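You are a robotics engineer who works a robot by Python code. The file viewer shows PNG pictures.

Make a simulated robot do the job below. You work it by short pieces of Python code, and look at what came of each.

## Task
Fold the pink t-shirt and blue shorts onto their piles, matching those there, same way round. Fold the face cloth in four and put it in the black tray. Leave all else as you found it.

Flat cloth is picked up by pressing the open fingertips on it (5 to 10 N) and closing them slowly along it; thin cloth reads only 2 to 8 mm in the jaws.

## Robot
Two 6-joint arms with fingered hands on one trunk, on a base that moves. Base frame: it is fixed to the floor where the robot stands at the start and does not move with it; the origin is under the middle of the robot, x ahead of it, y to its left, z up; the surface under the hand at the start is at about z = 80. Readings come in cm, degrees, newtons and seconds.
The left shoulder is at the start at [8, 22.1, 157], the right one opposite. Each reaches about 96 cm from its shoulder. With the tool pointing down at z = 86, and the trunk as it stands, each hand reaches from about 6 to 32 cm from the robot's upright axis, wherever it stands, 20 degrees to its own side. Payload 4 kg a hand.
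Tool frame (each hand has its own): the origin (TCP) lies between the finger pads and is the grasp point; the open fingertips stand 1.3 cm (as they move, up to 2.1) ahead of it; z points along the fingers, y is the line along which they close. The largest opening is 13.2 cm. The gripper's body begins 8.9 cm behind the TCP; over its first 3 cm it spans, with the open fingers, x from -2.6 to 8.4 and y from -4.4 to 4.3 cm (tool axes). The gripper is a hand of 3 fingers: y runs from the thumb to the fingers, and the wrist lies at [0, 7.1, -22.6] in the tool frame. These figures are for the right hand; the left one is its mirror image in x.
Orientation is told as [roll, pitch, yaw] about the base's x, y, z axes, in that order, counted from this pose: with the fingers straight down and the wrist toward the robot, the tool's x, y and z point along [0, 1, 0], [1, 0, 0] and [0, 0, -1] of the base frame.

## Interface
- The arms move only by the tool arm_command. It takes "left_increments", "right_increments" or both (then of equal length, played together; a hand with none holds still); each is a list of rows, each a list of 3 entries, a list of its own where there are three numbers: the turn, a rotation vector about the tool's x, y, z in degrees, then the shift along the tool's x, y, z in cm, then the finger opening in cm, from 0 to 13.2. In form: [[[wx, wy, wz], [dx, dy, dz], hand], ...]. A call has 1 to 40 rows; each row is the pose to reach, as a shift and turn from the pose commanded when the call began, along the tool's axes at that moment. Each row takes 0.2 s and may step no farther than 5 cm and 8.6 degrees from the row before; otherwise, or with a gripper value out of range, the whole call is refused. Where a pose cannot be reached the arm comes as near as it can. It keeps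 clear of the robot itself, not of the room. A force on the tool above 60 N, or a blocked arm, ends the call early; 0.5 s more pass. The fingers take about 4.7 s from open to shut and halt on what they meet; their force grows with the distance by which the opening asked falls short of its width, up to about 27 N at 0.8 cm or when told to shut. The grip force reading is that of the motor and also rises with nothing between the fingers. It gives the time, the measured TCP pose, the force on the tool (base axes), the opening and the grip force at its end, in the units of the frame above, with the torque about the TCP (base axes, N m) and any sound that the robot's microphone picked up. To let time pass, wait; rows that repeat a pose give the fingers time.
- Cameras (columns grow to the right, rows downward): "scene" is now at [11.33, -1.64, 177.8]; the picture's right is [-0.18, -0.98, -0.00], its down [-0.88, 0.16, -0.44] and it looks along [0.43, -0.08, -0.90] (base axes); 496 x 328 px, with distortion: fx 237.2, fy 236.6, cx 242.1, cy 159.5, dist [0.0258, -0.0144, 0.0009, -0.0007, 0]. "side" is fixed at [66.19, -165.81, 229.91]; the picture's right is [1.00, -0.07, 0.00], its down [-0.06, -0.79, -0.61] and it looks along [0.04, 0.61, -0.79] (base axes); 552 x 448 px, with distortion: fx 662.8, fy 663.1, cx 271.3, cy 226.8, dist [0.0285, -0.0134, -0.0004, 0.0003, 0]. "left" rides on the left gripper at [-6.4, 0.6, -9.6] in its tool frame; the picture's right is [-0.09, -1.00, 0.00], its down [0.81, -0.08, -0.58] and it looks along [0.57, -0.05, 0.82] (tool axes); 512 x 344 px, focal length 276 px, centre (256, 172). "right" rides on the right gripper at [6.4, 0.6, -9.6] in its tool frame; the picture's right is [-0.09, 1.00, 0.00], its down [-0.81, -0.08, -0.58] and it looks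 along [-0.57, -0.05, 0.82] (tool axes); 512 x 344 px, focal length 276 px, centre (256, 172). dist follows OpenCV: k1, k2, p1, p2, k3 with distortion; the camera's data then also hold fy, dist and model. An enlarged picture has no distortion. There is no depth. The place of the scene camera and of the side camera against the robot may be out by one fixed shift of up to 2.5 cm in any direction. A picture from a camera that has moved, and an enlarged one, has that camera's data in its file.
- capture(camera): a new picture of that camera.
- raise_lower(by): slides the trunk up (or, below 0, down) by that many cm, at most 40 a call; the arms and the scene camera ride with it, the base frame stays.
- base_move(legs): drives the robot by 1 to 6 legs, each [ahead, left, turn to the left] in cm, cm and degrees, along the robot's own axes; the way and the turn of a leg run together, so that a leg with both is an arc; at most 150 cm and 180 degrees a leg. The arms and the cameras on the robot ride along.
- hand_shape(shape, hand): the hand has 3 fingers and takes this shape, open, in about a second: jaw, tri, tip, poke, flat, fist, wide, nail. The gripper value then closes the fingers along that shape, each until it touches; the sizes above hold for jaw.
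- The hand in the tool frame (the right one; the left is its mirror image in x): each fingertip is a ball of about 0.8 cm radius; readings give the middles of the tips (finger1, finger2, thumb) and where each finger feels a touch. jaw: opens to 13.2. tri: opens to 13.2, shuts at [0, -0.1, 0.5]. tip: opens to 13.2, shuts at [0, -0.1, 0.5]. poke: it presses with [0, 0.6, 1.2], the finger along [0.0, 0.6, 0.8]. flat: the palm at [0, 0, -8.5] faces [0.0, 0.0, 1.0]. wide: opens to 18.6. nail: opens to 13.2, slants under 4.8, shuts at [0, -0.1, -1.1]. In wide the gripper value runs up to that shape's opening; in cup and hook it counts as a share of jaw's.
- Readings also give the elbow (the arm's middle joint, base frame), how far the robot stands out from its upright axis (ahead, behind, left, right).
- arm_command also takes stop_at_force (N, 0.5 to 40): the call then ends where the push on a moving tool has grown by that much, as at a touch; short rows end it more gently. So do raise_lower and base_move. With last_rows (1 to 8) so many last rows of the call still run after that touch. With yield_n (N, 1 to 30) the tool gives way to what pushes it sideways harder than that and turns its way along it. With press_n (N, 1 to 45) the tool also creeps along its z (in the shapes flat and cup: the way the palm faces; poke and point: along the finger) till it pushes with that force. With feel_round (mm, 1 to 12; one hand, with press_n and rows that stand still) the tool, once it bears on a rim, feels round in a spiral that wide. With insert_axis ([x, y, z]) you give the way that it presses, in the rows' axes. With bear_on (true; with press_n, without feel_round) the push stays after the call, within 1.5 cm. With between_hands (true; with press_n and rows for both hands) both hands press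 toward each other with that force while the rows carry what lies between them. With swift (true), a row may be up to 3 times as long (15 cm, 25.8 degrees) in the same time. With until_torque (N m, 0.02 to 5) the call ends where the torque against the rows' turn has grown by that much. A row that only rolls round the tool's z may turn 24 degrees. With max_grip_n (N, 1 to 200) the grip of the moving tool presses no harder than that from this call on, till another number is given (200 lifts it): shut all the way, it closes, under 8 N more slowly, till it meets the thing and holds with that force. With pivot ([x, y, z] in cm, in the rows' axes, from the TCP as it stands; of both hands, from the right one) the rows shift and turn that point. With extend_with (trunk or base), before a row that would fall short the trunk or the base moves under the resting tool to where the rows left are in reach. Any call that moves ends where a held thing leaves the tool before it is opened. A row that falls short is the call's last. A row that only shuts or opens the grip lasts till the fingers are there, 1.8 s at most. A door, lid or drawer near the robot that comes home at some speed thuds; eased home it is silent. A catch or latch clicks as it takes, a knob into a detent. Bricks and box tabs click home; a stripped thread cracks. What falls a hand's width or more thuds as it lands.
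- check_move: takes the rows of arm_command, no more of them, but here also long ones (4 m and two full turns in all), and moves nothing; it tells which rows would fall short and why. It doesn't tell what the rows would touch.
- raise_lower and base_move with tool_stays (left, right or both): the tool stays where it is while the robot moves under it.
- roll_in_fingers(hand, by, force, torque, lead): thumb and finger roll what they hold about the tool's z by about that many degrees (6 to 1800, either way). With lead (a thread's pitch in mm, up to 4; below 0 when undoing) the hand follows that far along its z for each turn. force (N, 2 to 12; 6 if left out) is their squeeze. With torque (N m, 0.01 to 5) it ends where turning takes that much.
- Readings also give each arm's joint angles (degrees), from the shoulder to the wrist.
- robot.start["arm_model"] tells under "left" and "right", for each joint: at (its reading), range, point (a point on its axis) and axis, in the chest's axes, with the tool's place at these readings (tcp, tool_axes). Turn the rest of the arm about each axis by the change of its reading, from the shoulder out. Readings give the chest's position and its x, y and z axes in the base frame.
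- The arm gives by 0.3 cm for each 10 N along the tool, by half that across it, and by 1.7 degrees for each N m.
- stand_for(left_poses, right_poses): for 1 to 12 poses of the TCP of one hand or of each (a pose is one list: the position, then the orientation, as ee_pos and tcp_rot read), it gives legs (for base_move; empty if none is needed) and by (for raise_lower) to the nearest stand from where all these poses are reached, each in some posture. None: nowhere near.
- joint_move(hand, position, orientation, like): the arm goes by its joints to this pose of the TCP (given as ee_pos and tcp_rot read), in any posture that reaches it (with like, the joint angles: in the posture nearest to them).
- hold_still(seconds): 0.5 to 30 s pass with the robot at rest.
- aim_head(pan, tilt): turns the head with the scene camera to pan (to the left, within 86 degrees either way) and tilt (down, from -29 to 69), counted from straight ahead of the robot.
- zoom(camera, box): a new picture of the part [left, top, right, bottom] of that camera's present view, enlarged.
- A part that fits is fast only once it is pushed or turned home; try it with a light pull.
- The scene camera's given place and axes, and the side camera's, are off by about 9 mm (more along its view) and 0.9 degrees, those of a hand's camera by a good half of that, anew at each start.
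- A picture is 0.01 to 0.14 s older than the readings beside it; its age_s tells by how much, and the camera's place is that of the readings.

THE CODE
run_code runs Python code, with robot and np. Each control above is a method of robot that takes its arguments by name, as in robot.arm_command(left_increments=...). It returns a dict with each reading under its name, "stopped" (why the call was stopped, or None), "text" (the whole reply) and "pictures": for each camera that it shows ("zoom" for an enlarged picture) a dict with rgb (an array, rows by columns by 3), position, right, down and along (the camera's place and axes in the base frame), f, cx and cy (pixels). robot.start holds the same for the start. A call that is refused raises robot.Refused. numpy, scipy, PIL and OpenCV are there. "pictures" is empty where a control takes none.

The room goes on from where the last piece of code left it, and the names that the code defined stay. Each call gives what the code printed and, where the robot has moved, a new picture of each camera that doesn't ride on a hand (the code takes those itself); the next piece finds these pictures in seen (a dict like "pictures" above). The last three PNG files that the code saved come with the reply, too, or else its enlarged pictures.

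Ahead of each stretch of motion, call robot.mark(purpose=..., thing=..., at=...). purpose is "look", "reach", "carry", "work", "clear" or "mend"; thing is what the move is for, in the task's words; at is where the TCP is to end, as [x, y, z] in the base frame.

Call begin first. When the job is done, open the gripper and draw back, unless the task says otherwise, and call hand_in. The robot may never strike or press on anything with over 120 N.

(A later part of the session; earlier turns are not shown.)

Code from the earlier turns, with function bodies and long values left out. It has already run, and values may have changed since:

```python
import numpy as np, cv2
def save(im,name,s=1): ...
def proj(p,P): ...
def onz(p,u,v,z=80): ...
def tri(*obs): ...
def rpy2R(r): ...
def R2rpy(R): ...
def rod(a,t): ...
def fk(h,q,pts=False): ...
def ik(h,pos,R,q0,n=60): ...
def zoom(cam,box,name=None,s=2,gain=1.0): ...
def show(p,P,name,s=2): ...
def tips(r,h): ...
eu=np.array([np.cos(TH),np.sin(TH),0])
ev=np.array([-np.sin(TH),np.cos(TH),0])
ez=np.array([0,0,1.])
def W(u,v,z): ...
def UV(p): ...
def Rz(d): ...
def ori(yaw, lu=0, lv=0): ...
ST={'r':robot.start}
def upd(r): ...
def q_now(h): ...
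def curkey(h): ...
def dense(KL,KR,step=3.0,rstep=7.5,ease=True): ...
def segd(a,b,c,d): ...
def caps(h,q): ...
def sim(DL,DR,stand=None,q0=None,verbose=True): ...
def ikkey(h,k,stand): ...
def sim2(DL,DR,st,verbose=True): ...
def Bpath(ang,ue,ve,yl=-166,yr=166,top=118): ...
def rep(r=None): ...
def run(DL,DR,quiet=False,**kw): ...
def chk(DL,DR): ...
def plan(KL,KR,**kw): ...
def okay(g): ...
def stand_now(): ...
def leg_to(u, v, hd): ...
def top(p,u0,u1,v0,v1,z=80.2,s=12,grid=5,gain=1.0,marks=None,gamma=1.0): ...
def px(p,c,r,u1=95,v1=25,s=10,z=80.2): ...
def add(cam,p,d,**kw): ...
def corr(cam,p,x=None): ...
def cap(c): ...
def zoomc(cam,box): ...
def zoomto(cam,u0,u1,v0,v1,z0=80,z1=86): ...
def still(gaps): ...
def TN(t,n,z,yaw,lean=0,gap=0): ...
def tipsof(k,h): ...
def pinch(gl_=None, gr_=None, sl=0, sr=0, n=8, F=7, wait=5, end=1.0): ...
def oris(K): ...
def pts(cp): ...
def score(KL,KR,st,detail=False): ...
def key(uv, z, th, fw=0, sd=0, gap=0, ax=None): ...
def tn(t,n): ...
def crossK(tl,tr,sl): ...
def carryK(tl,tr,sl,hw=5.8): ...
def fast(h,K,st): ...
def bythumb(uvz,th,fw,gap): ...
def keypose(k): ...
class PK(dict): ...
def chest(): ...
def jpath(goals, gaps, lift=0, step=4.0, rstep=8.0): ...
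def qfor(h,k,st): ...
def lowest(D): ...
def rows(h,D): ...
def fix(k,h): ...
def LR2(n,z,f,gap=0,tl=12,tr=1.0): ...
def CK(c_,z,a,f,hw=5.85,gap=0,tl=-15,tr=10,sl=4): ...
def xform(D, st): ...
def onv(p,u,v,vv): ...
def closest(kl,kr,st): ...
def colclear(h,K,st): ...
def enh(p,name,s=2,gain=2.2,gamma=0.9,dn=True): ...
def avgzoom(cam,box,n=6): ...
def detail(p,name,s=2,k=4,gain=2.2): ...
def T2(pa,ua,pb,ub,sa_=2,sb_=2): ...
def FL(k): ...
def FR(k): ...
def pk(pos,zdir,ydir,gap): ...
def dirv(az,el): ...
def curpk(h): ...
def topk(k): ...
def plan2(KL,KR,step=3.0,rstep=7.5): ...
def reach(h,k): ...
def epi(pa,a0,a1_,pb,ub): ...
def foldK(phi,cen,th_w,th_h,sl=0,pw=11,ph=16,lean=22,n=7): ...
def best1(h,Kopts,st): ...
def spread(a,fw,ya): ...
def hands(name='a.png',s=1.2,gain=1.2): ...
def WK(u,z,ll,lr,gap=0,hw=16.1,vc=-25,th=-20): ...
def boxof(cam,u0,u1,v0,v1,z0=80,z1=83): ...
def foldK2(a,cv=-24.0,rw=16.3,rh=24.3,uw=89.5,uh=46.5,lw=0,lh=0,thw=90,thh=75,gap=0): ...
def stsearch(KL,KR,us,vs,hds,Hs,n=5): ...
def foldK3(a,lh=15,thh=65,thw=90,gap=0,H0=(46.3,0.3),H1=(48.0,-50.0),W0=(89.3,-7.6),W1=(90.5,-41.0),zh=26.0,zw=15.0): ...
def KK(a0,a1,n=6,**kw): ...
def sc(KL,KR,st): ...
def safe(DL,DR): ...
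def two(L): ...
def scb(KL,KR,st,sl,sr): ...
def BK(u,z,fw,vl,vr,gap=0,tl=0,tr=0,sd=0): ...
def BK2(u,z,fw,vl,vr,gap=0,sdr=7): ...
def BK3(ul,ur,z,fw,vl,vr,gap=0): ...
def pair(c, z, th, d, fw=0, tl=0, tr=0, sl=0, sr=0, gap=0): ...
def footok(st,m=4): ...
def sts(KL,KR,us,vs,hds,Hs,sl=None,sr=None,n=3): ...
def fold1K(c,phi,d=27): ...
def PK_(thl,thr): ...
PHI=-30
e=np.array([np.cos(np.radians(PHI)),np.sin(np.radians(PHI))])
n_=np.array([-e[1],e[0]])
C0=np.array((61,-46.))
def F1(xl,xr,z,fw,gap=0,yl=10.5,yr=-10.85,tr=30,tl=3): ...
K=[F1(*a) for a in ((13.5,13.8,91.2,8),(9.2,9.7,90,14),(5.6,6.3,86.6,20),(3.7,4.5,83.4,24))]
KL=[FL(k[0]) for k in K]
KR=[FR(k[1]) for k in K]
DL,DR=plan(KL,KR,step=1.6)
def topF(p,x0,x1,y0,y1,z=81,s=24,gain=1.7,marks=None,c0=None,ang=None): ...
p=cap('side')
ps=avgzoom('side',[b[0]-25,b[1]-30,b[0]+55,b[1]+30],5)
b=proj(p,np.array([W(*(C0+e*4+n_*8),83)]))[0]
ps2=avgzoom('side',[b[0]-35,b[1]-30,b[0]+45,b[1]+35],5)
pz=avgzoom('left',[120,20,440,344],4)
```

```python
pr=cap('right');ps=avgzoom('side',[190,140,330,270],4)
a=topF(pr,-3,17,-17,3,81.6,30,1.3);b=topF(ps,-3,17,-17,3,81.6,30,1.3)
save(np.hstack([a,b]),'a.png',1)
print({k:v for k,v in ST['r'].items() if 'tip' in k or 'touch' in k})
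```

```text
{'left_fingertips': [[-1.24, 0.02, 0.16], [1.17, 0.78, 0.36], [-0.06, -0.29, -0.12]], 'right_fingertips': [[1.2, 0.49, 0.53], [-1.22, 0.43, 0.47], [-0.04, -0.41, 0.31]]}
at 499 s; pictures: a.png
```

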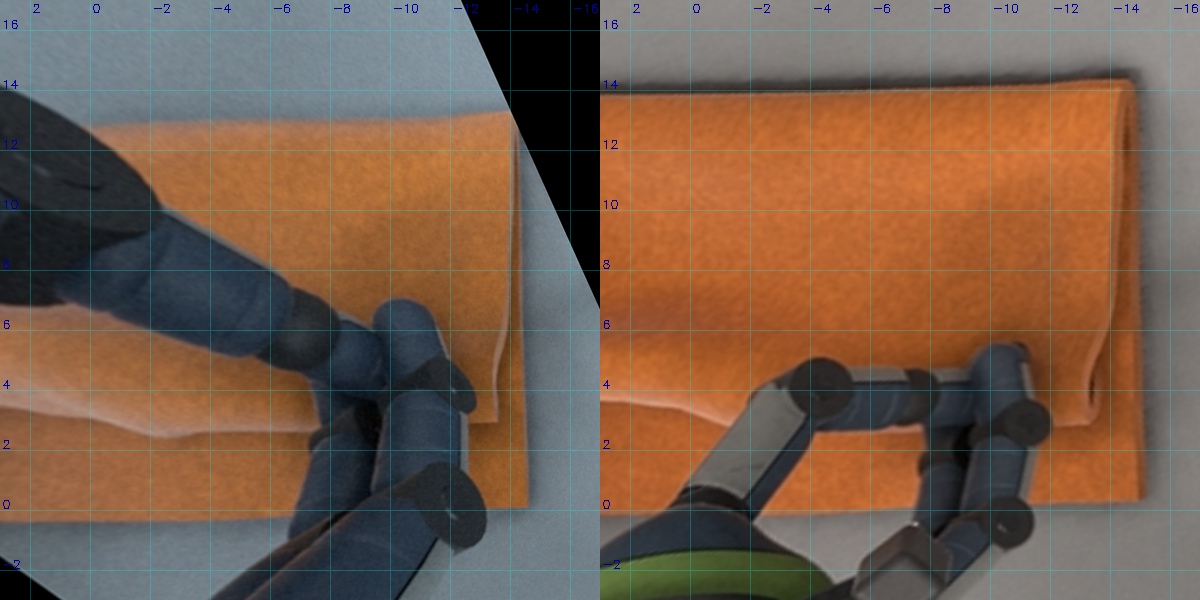

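```python
def XY(k): d=np.array(k[:2])-C0;return np.array([d@e,d@n_])
def FK(x,y,z,t,fw=0,gap=0,sd=0): 
    return key(C0+e*x+n_*y,z,PHI+t,fw,sd,gap,PHI)
st=stand_now();print(st, curkey('left'),curkey('right'))
print(FK(7,-10,82,15),FK(7,10,82,3))
for tr in (10,15,20,30):
  for fw in (0,-12):
    KL=[FK(x,10.5,z,3,fw) for x,z in ((6,86),(10,82),(4,82))];KR=[FK(x,-10,z,tr,fw) for x,z in ((7.4,82.5),(9.5,86),(13.5,82))]
    print(tr,fw,end=' ');ql,qr=score(KL,KR,st,True);print('    ',ql[1].round(),qr[0].round(),qr[2].round())
```

```text
[ 15.82  -8.87 -30.6  144.04] [  69.53  -38.78   83.9  -207.15   20.09  -12.11    0.  ] [  59.56  -57.74   83.79 -179.99   20.15  -11.89    0.  ]
[np.float64(62.062177826491066), np.float64(-58.16025403784439), 82, 165, np.float64(0.0), np.float64(0.0), 0] [np.float64(72.06217782649107), np.float64(-40.83974596215561), 82, 153, np.float64(0.0), np.float64(0.0), 0]
10 0 L [ 83.  88.  80.   8.  59.  35.  25. 140. 131.] R [105.  87.  79.   8.  63.  31.   3. 155. 129.] clear 7.0 0
     [-22.  35.  43.  24.  43. 142.] [  2.  21.  67.   8.  48. 168.] [  2.  34.  44.   9.  39. 166.]
10 -12 L [ 85.  97.  93.  -5.  53.  32.  20. 146. 144.] R [105.  96.  93.  -6.  55.  29.   2. 154. 143.] clear 6.9 0
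     [-20.  52.  13.  18.  40. 146.] [  2.  30.  54.   7.  56. 169.] [  2.  52.  13.  10.  37. 165.]
15 0 L [ 83.  88.  80.   8.  59.  35.  25. 140. 131.] R [106.  87.  79.   8.  62.  32.  10. 149. 129.] clear 7.6 0
     [-22.  35.  43.  24.  43. 142.] [  1.  21.  66.  12.  49. 161.] [  1.  34.  44.  15.  40. 158.]
15 -12 L [ 85.  97.  93.  -5.  53.  32.  20. 146. 144.] R [106.  96.  93.  -6.  55.  30.   8. 149. 143.] clear 7.6 0
     [-20.  52.  13.  18.  40. 146.] [  1.  30.  53.  11.  57. 163.] [  1.  52.  13.  15.  38. 157.]
20 0 L [ 83.  88.  80.   8.  59.  35.  25. 140. 131.] R [106.  87.  80.   7.  61.  33.  17. 144. 129.] clear 8.2 0
     [-22.  35.  43.  24.  43. 142.] [  1.  21.  66.  17.  50. 153.] [  1.  35.  43.  20.  41. 149.]
20 -12 L [ 85.  97.  93.  -5.  53.  32.  20. 146. 144.] R [106.  97.  94.  -7.  54.  32.  15. 144. 144.] clear 8.2 0
     [-20.  52.  13.  18.  40. 146.] [  1.  31.  52.  15.  58. 156.] [  1.  52.  13.  20.  40. 149.]
30 0 L [ 83.  88.  80.   8.  59.  35.  25. 140. 131.] R [106.  88.  81.   5.  58.  36.  30. 136. 131.] clear 9.5 0
     [-22.  35.  43.  24.  43. 142.] [ -1.  22.  64.  25.  53. 140.] [ -1.  36.  40.  28.  44. 134.]
30 -12 L [ 85.  97.  93.  -5.  53.  32.  20. 146. 144.] R [106.  98.  97.  -9.  51.  37.  27. 136. 146.] clear 9.4 0
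     [-20.  52.  13.  18.  40. 146.] [ -1.  32.  50.  22.  60. 143.] [ -0.  52.  13.  28.  45. 135.]
at 499 s; pictures: none, as the robot has not moved
```

```python
def FK(x,y,z,t,fw=0,gap=0,sd=0):
    k=key(C0+e*x+n_*y,z,PHI+t,fw,sd,gap,PHI);k[3]-=360;return k
KR=[FK(5.6,-10.7,85.1,24,13,1.9),FK(7.3,-10.25,84.7,15,-2,4.7),FK(7.3,-10.25,83.3,15,-2,4.8)]
DL,DR=plan(None,KR,step=2.5)
print([XY(t).round(1) for t in tipsof(KR[-1],'right')])
if safe(DL,DR):
    robot.mark(purpose='mend',thing='face cloth, corner tucked under',at=list(W(*KR[-1][:3])))
    run(DL,DR)
    pl,pr=hands('a.png',1.5,1.3)
    save(topF(pr,-3,17,-17,3,81.6,30,1.3,marks=tipsof(curkey('right'),'right')),'b.png')
    print(ST['r']['right_fingertips'])
```

```text
[array([  4.4, -12.2]), array([ 3.8, -9.9]), array([10.4, -9.5])]
n 10 L err 0.0@0 mg 99 jump 0 | R err 0.0@8 mg 10 jump 7 | clear 11.0@0 [ -29.    9.   78.  -49.  -38. -121.] [ -1.  22.  67.  12. -52. 161.]
t 503.8 stopped: None
  left [  69.6  -38.8   83.9 -207.2   20.1  -12.1] gap 0.7 grip 26.5 F [-0.9, -0.2, 0.0] q [ -29.    8.   78.  -49.  -38. -121.]
  right [  62.2  -58.5   83.3 -195.    -1.7    1. ] gap 4.58 grip 0.1 F [0.2, 0.3, 1.8] q [ -1.  21.  69.  12. -53. 162.]
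[[1.25, 3.18, 0.46], [-1.26, 3.13, 0.6], [0.05, -3.38, 0.4]]
at 504 s; pictures: scene, side, a.png, b.png
```

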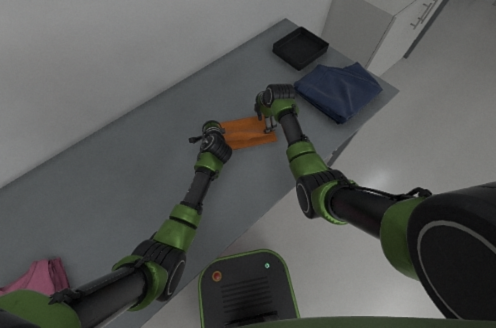

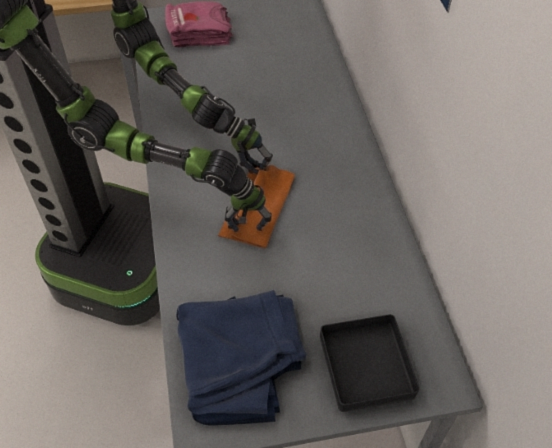

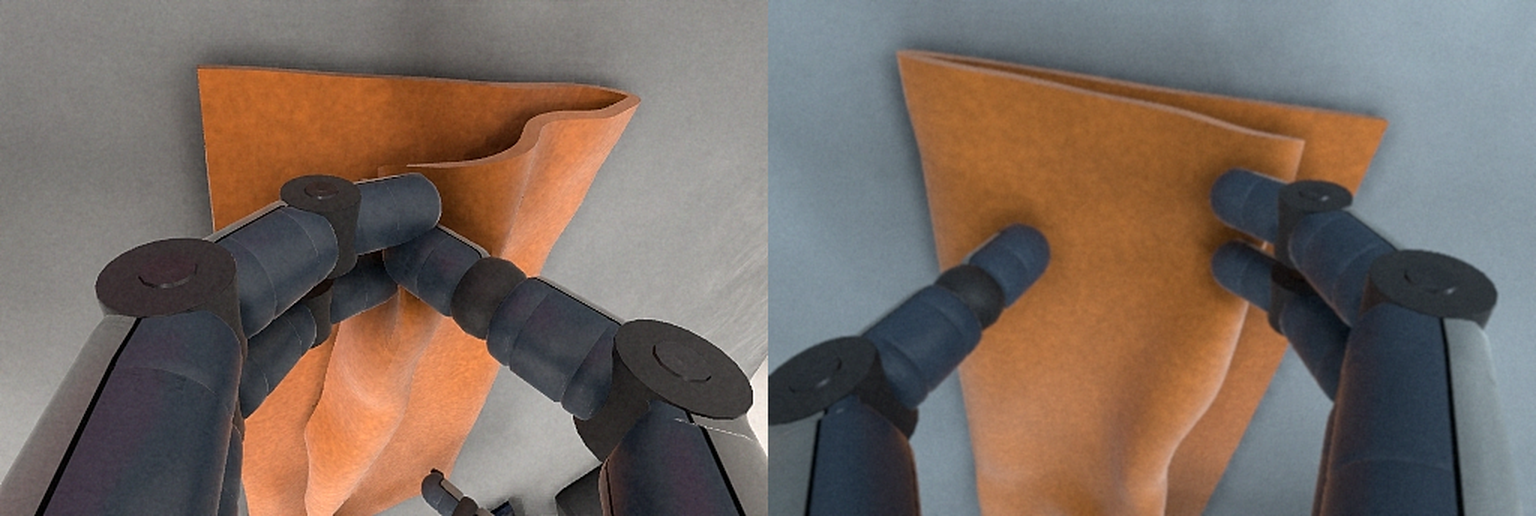

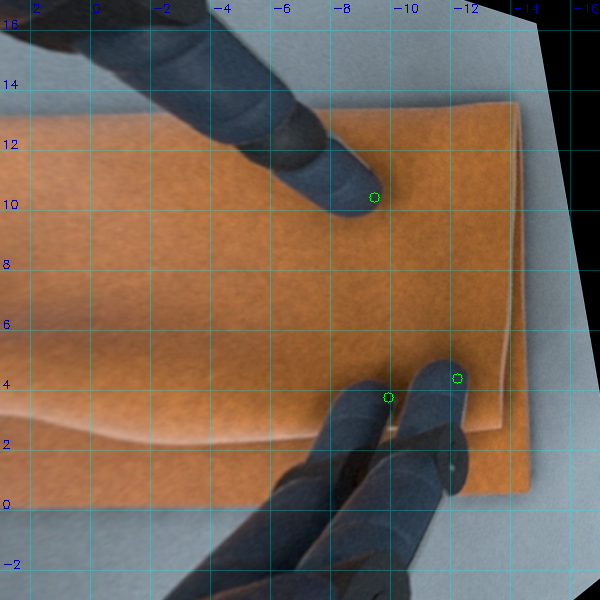

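```python
r=pinch(None,4.8,0,-1,n=8,F=7,wait=5)
pl,pr=hands('a.png',1.5,1.3)
ps=zoomto('side',52,82,-68,-32,80,88);save(np.clip(ps['rgb']*1.2,0,255),'b.png',1.8)
print(XY(curkey('right')),ST['r']['right_fingertips'])
```

```text
t 506.2 stopped: stopped in row 9 (right hand): the held thing left the tool; the commanded pose is now the measured one
  left [  69.6  -38.8   83.9 -207.2   20.1  -12.1] gap 0.7 grip 26.9 F [-0.8, 0.1, 0.1] q [ -29.    8.   78.  -49.  -38. -121.]
  right [  62.8  -58.7   82.4 -195.    -1.6    0.9] gap 1.44 grip 24.7 F [-0.3, 0.5, 0.7] q [ -1.  22.  66.  12. -51. 162.]
[  7.92 -10.05] [[1.16, 0.73, 0.06], [-1.19, 0.8, 0.08], [-0.02, -0.43, -0.14]]
at 507 s; pictures: scene, side, a.png, b.png
```

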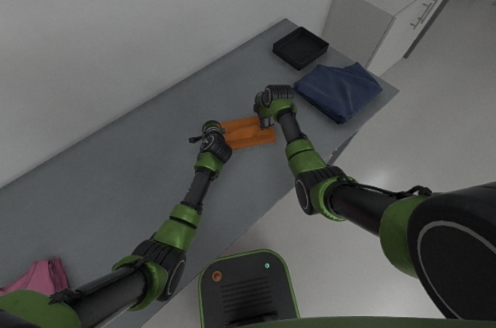

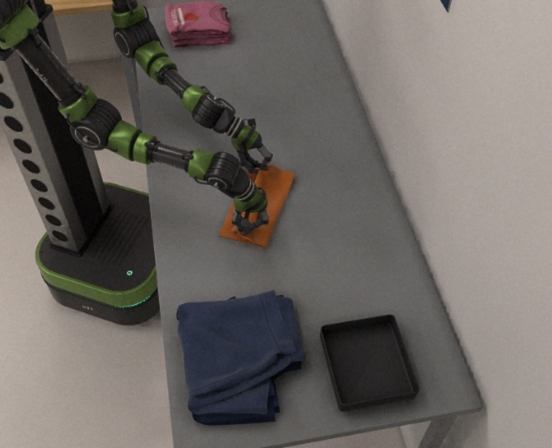

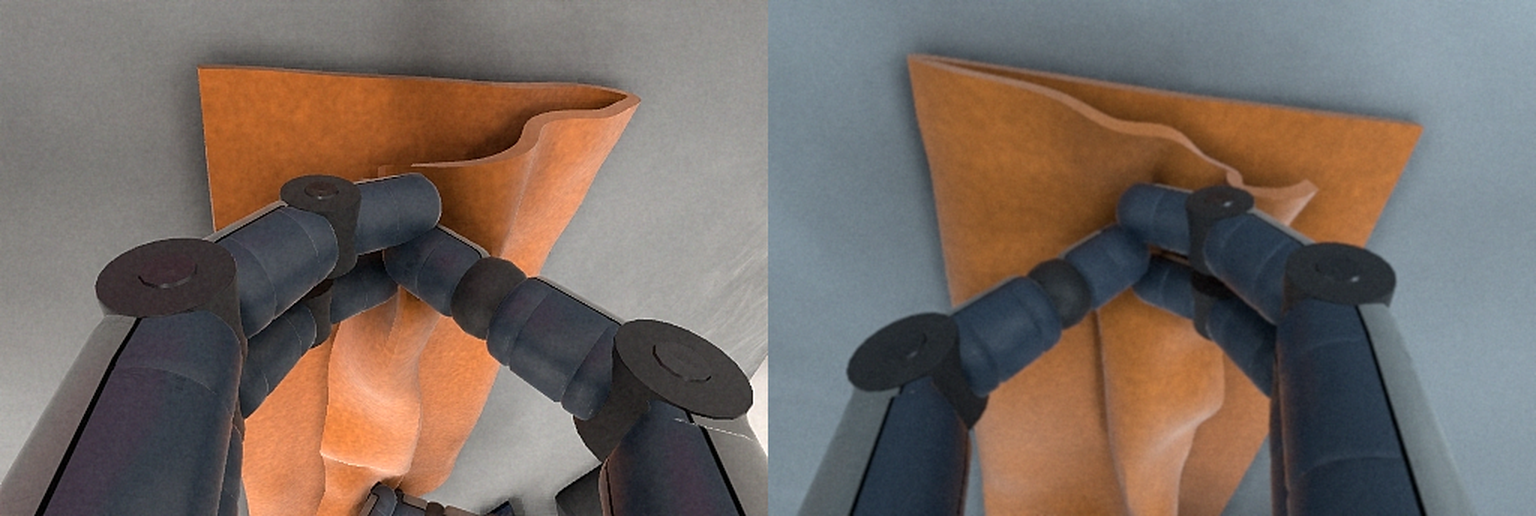

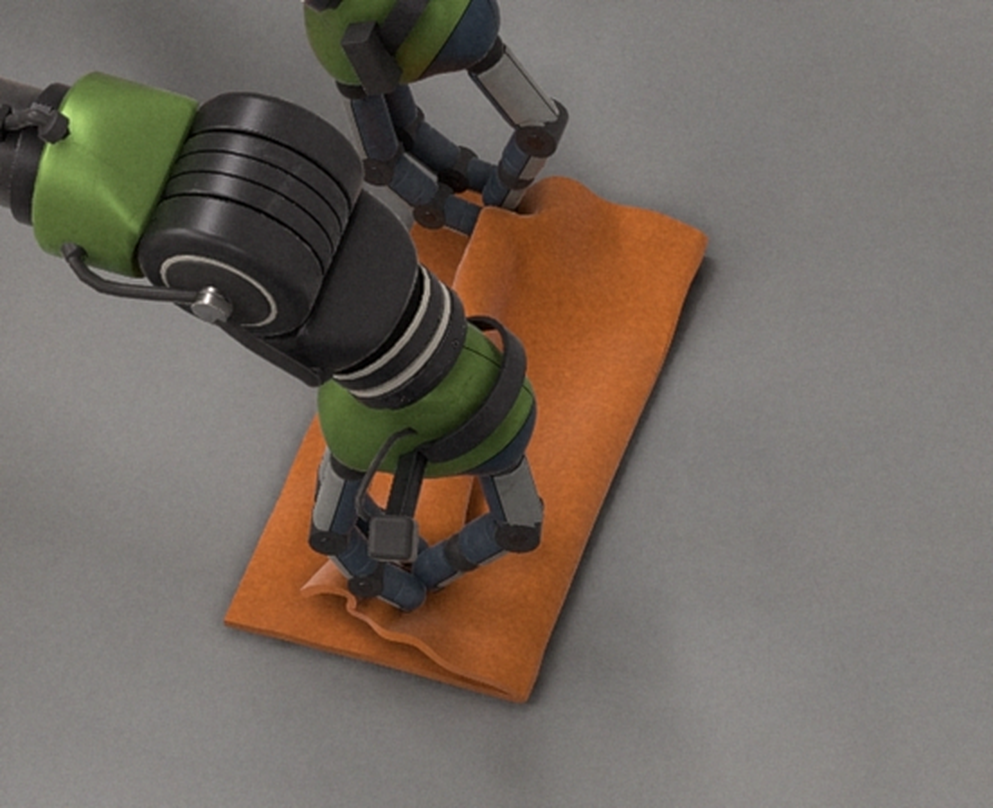

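```python
pz=avgzoom('right',[170,60,420,344],3);save(np.clip(pz['rgb']*1.35,0,255),'a.png',2)
pz=avgzoom('left',[150,150,380,344],3);save(np.clip(pz['rgb']*1.2,0,255),'b.png',2)
pz=zoomto('scene',54,80,-66,-32,80,86);save(np.clip(pz['rgb']*1.3,0,255),'c.png',2)
print(ST['r']['text'][:2500])
```

```text
time_s: 506.2
left_ee_pos: [73.36, -31.02, 83.93]
left_tcp_rot: [1.7, 23.4, 159.4]
left_contact_force: [-0.8, 0.1, 0.1]
left_moment: [-0.03, -0.09, 0.02]
left_finger_gap: 0.7
left_gripper_force: 26.9
left_shape: jaw
left_fingertips: [[-1.24, 0.02, 0.16], [1.17, 0.78, 0.36], [-0.06, -0.29, -0.12]]
left_joint angles: [-28.8, 8.5, 0.0, 78.5, -48.7, -37.9, -121.2]
left_elbow: [38.5, 2.4, 107.5]
right_ee_pos: [68.8, -51.53, 82.45]
right_tcp_rot: [-0.5, -1.8, 171.2]
right_contact_force: [-0.3, 0.5, 0.7]
right_moment: [-0.08, -0.03, 0.0]
right_finger_gap: 1.44
right_gripper_force: 24.7
right_shape: jaw
right_fingertips: [[1.16, 0.73, 0.06], [-1.19, 0.8, 0.08], [-0.02, -0.43, -0.14]]
right_joint angles: [-1.3, 22.0, 0.0, 65.5, 11.8, -50.6, 161.5]
right_elbow: [30.9, -37.3, 110.7]
right joints allow a turn about the tool's z of: [0.0, -90.0]
trunk travel left (down, up): [-69.3, 14.7]
robot x, y, heading: [16.69, -7.11, -24.4]
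stands out: [72.0, 29.0, 32.0, 30.0]
chest position: [16.9, -7.25, 144.04]
chest axes: [[0.9115, -0.4113, -0.0026], [0.4113, 0.9115, 0.0004], [0.0022, -0.0014, 1.0]]
head pan, tilt: [-10.4, 63.6]
stopped in row 9 (right hand): the held thing left the tool; the commanded pose is now the measured one
at 507 s; pictures: a.png, b.png, c.png
```

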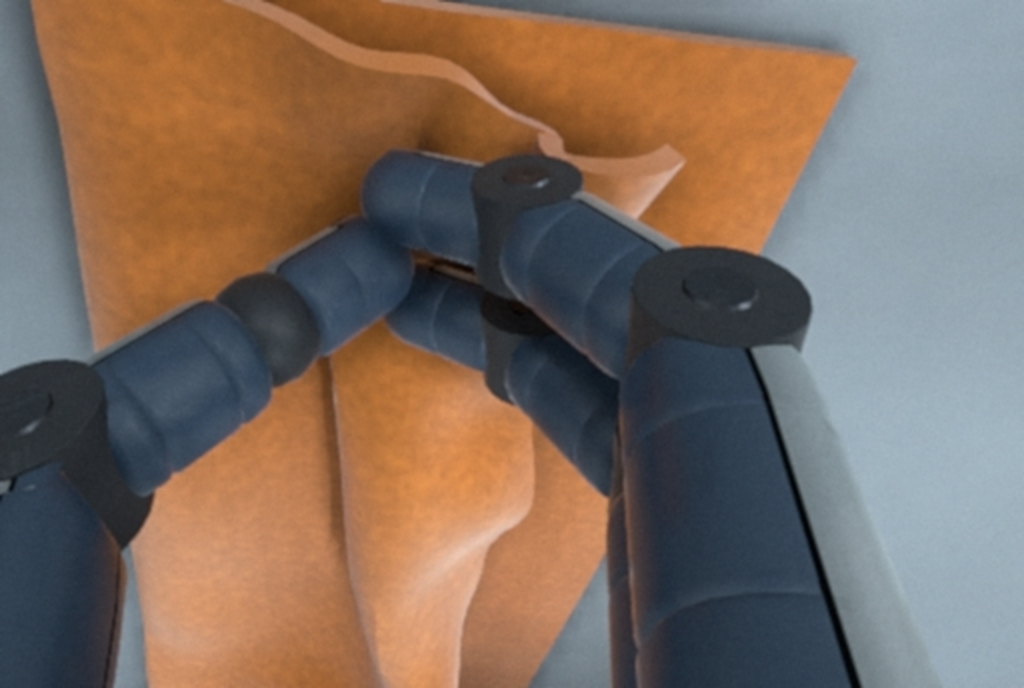

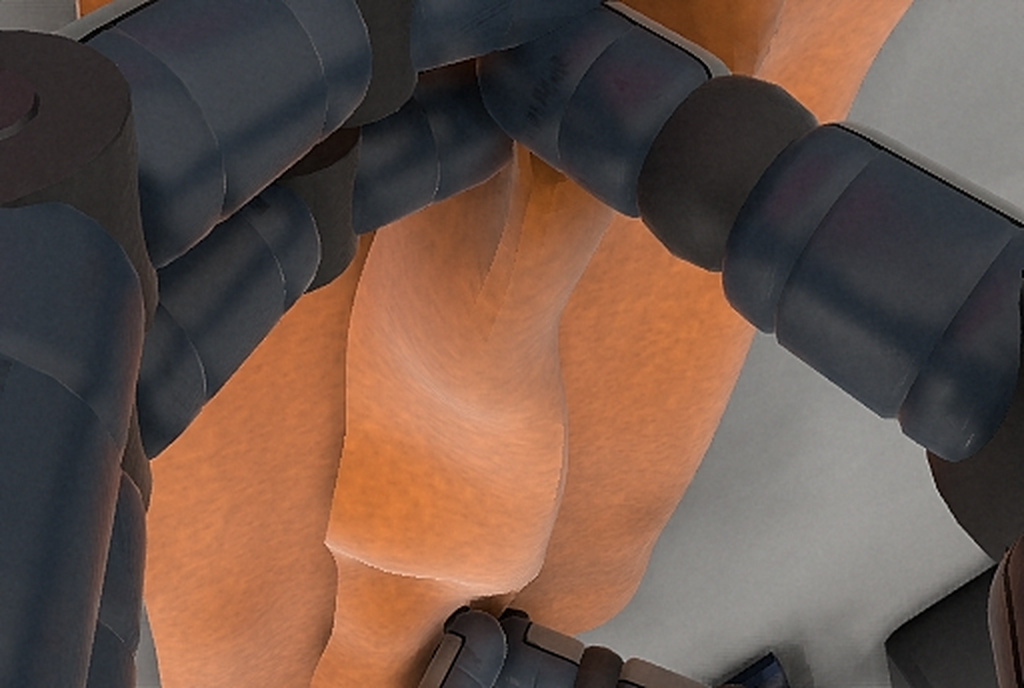

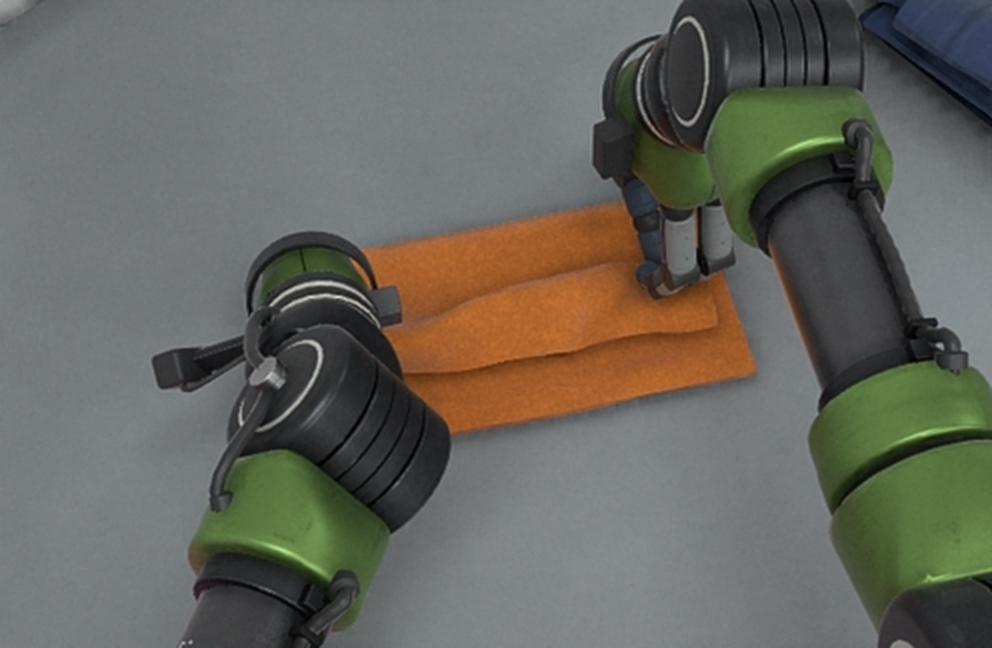

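```python
p=cap('side')
b=proj(p,np.array([W(*(C0+e*7+n_*-13),82)]))[0]
ps=avgzoom('side',[b[0]-32,b[1]-28,b[0]+38,b[1]+22],4);save(np.clip(ps['rgb']*1.3,0,255),'a.png',2.2)
pz=avgzoom('scene',[215,105,290,155],5);save(np.clip(pz['rgb']*1.6,0,255),'b.png',2.4)
pr=cap('right');save(topF(pr,-3,17,-17,10,81.4,30,1.3),'c.png')
```

```text
at 507 s; pictures: a.png, b.png, c.png
```

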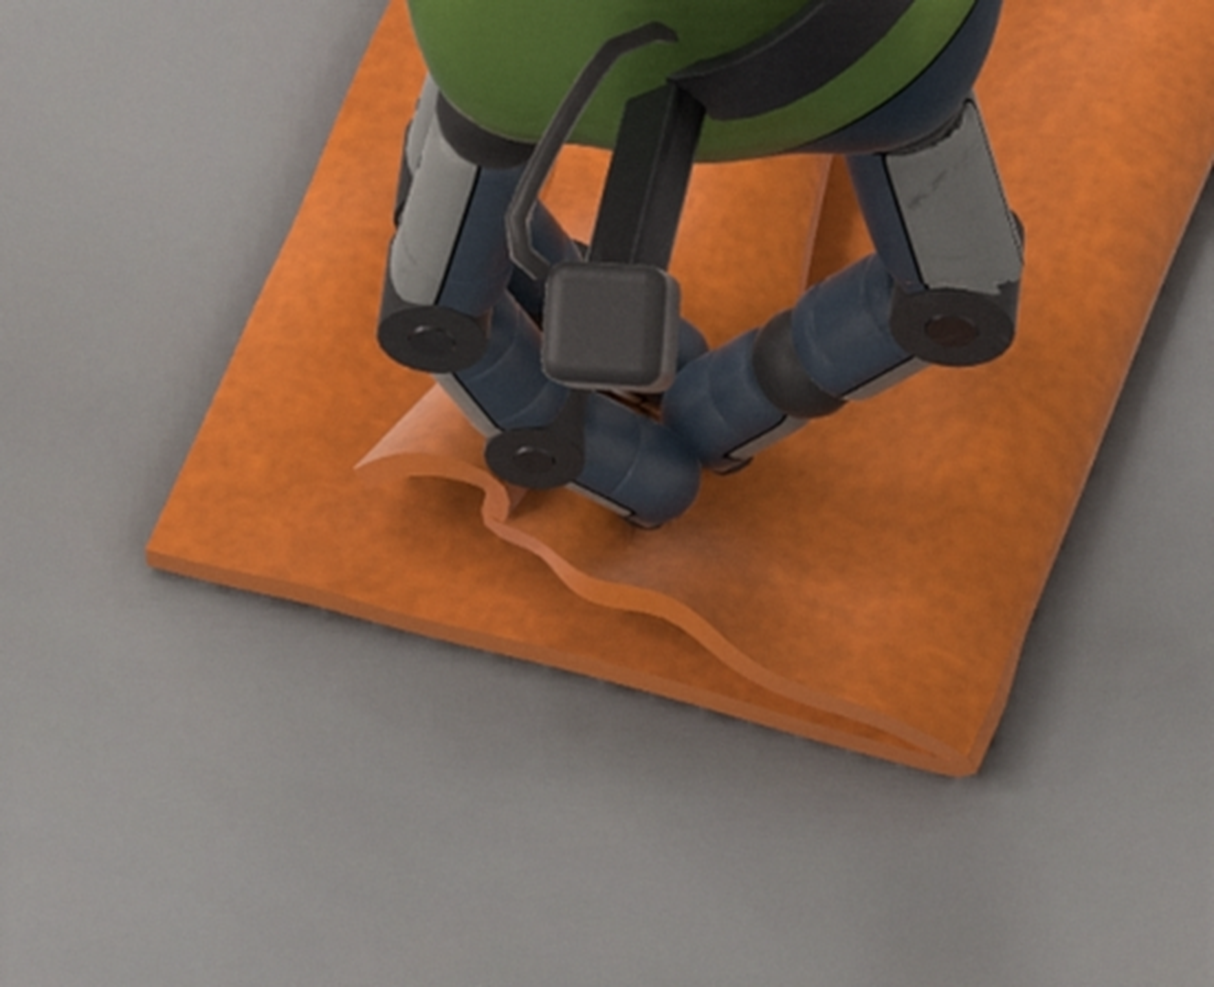

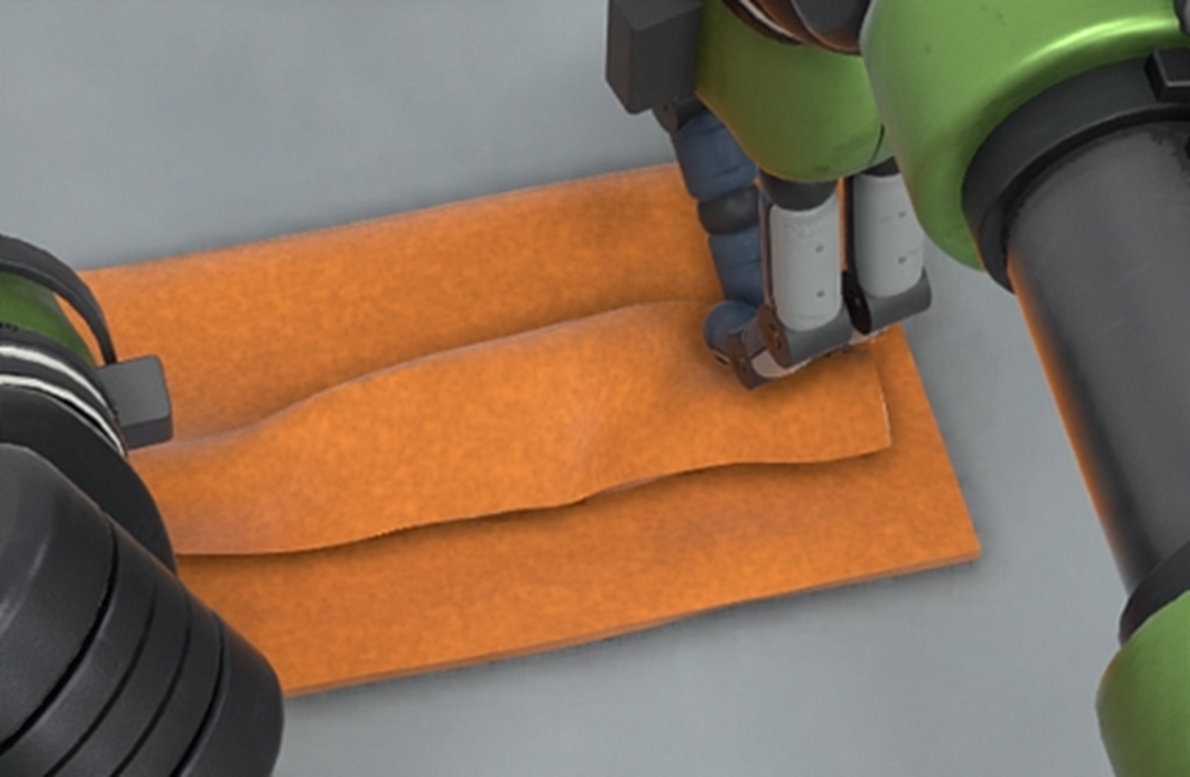

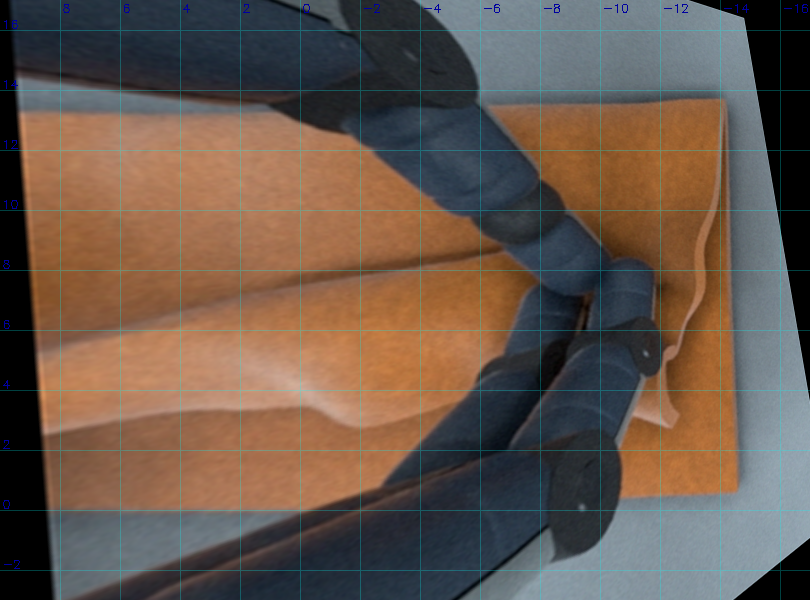

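```python
KL=[FK(4.2,10.6,84.1,3,10),FK(5.6,10.7,83.2,3,-2)]
DL,DR=plan(KL,None,step=2.0)
if safe(DL,DR):
    robot.mark(purpose='work',thing='face cloth, lay the top edge flat',at=list(W(*KL[-1][:3])))
    run(DL,DR)
    pl,pr=hands('a.png',1.5,1.3)
    ps=zoomto('side',54,80,-60,-30,80,88);save(np.clip(ps['rgb']*1.2,0,255),'b.png',1.8)
    pz=avgzoom('scene',[200,105,290,160],4);save(np.clip(pz['rgb']*1.6,0,255),'c.png',2.2)
```

```text
n 6 L err 0.0@2 mg 26 jump 7 | R err 0.0@0 mg 99 jump 0 | clear 6.8@5 [ -23.   26.   61.  -20.  -53. -146.] [ -1.  22.  66.  12. -51. 162.]
t 508.7 stopped: None
  left [  71.2  -39.5   83.2 -207.    -1.9    1.1] gap 0.7 grip 26.9 F [-0.5, 0.8, 0.8] q [ -23.   25.   62.  -20.  -54. -147.]
  right [  62.8  -58.7   82.5 -195.    -1.6    0.9] gap 0.45 grip 0.6 F [0.2, 0.5, 1.4] q [ -1.  22.  66.  12. -51. 162.]
at 509 s; pictures: scene, side, a.png, b.png, c.png
```

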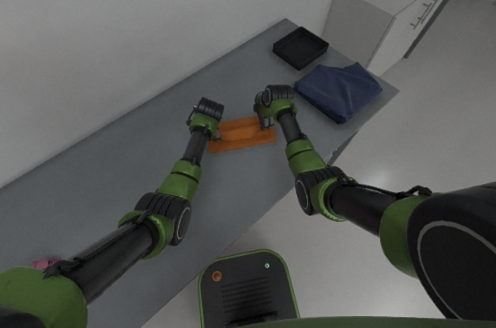

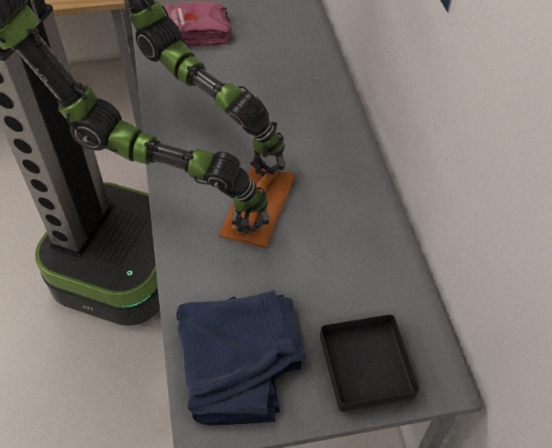

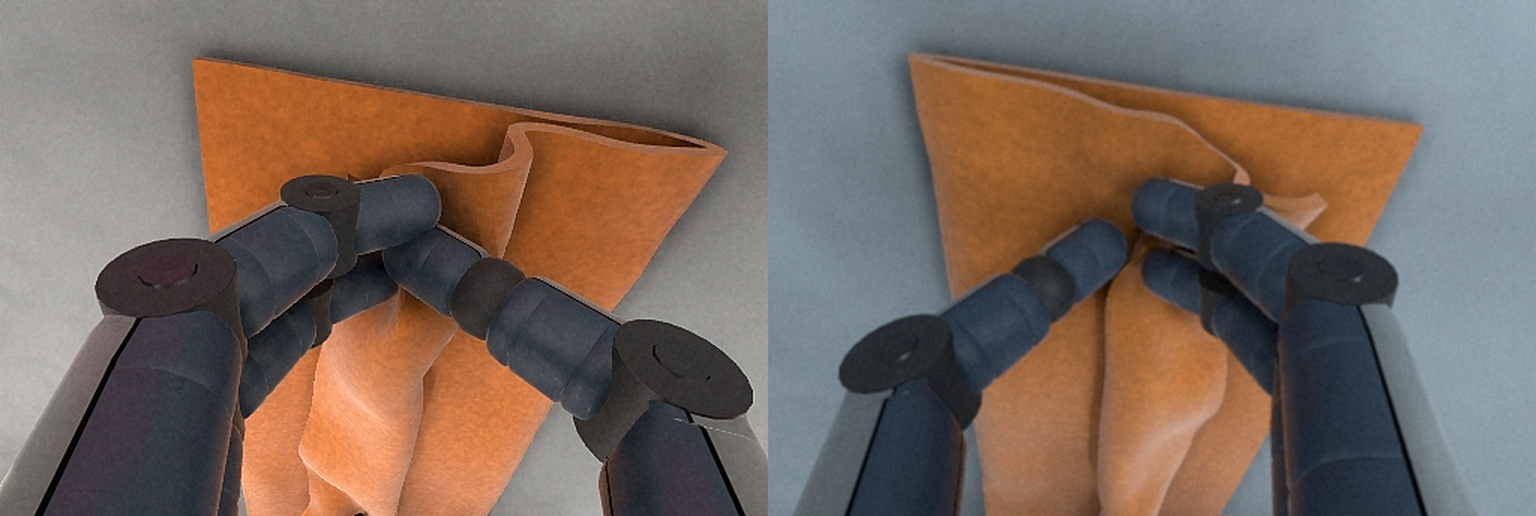

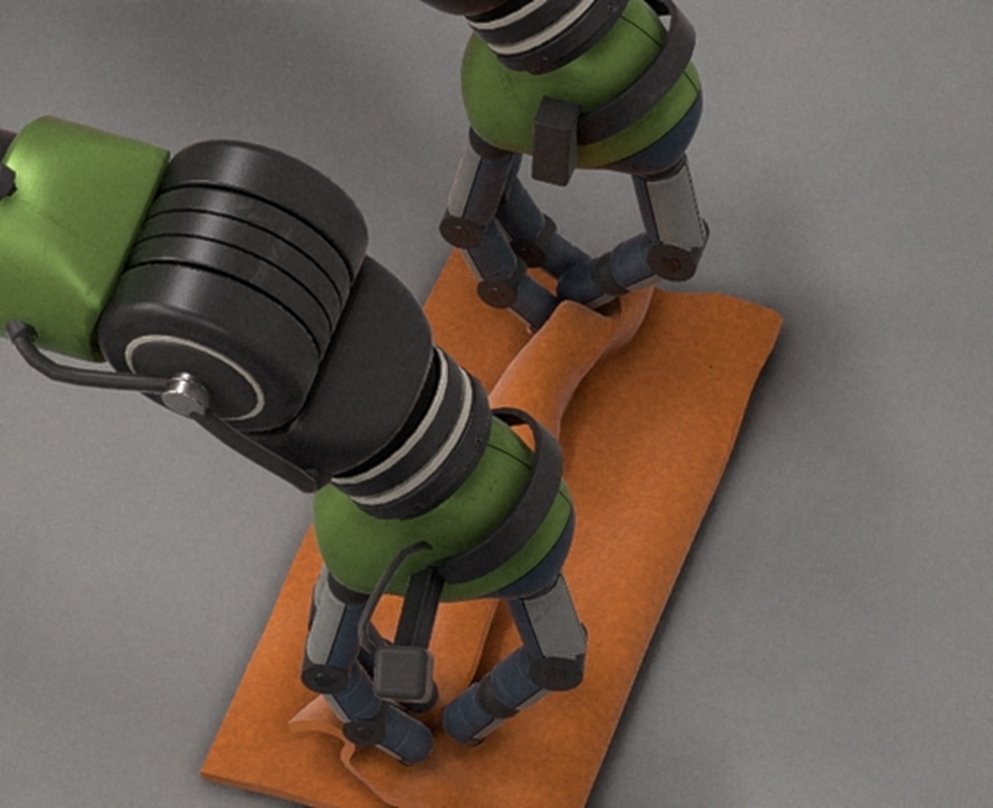

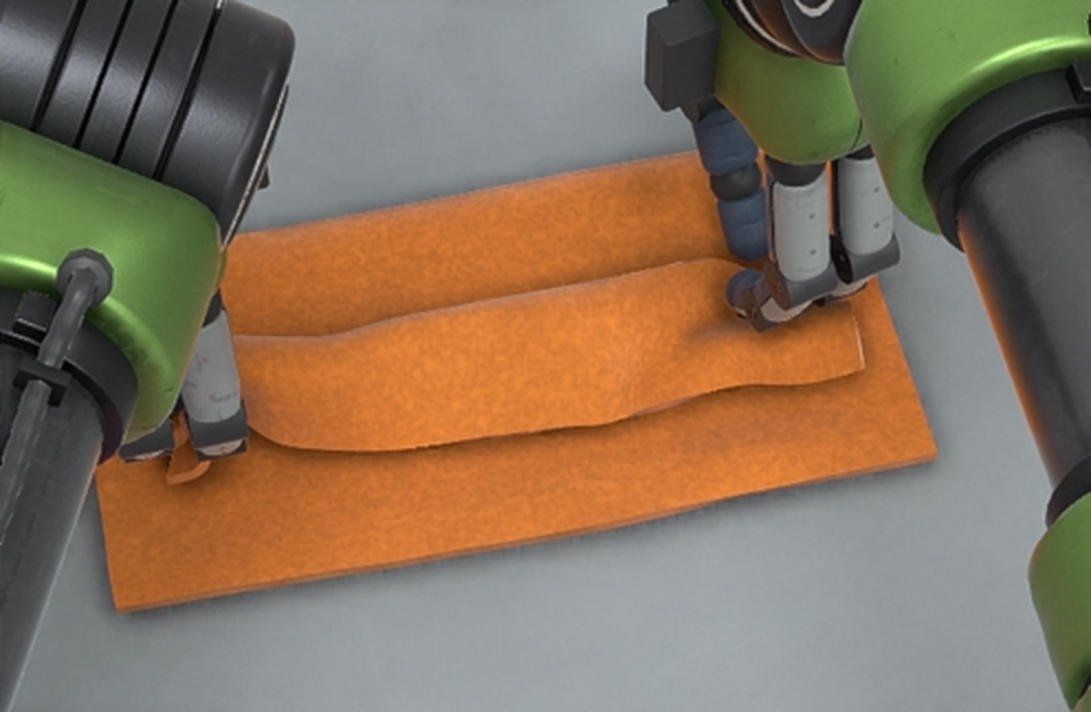

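```python
ST['right_gap']=0.5
c=XY(curkey('right'));d=np.array([np.cos(np.radians(15)),np.sin(np.radians(15))])
def RK(g,z): q=c-d*(g-0.5)/2;return FK(q[0],q[1],z,15,-2,g)
KR=[RK(0.8,82.3),RK(2.1,82.28),RK(3.5,82.28)]
KL=[FK(5.2,10.7,83.15,3,-2),FK(3.8,10.8,83.0,3,-2),FK(2.5,10.9,82.75,3,-2)]
DL,DR=plan(KL,KR,step=1.0)
DL=np.vstack([DL,DL[-1]]);DR=np.vstack([DR,DR[-1]])
if safe(DL,DR):
    robot.mark(purpose='work',thing='face cloth, spread the top layer flat',at=list(W(*KR[-1][:3])))
    run(DL,DR)
    pl,pr=hands('a.png',1.5,1.3)
    ps=zoomto('side',52,80,-66,-30,80,88);save(np.clip(ps['rgb']*1.2,0,255),'b.png',1.8)
    pz=avgzoom('scene',[200,105,290,160],4);save(np.clip(pz['rgb']*1.6,0,255),'c.png',2.2)
```

```text
n 8 L err 0.0@0 mg 26 jump 2 | R err 0.0@0 mg 11 jump 1 | clear 7.1@0 [ -24.   20.   68.  -20.  -56. -146.] [ -1.  20.  68.  12. -51. 161.]
t 510.9 stopped: None
  left [  68.6  -37.9   82.7 -207.    -1.8    1. ] gap 0.7 grip 27.7 F [0.2, 0.1, 0.2] q [ -24.   20.   70.  -20.  -56. -146.]
  right [  61.3  -58.3   82.2 -195.    -1.6    0.9] gap 2.14 grip 6.4 F [0.3, 0.3, 1.2] q [ -1.  19.  69.  12. -52. 161.]
at 511 s; pictures: scene, side, a.png, b.png, c.png
```

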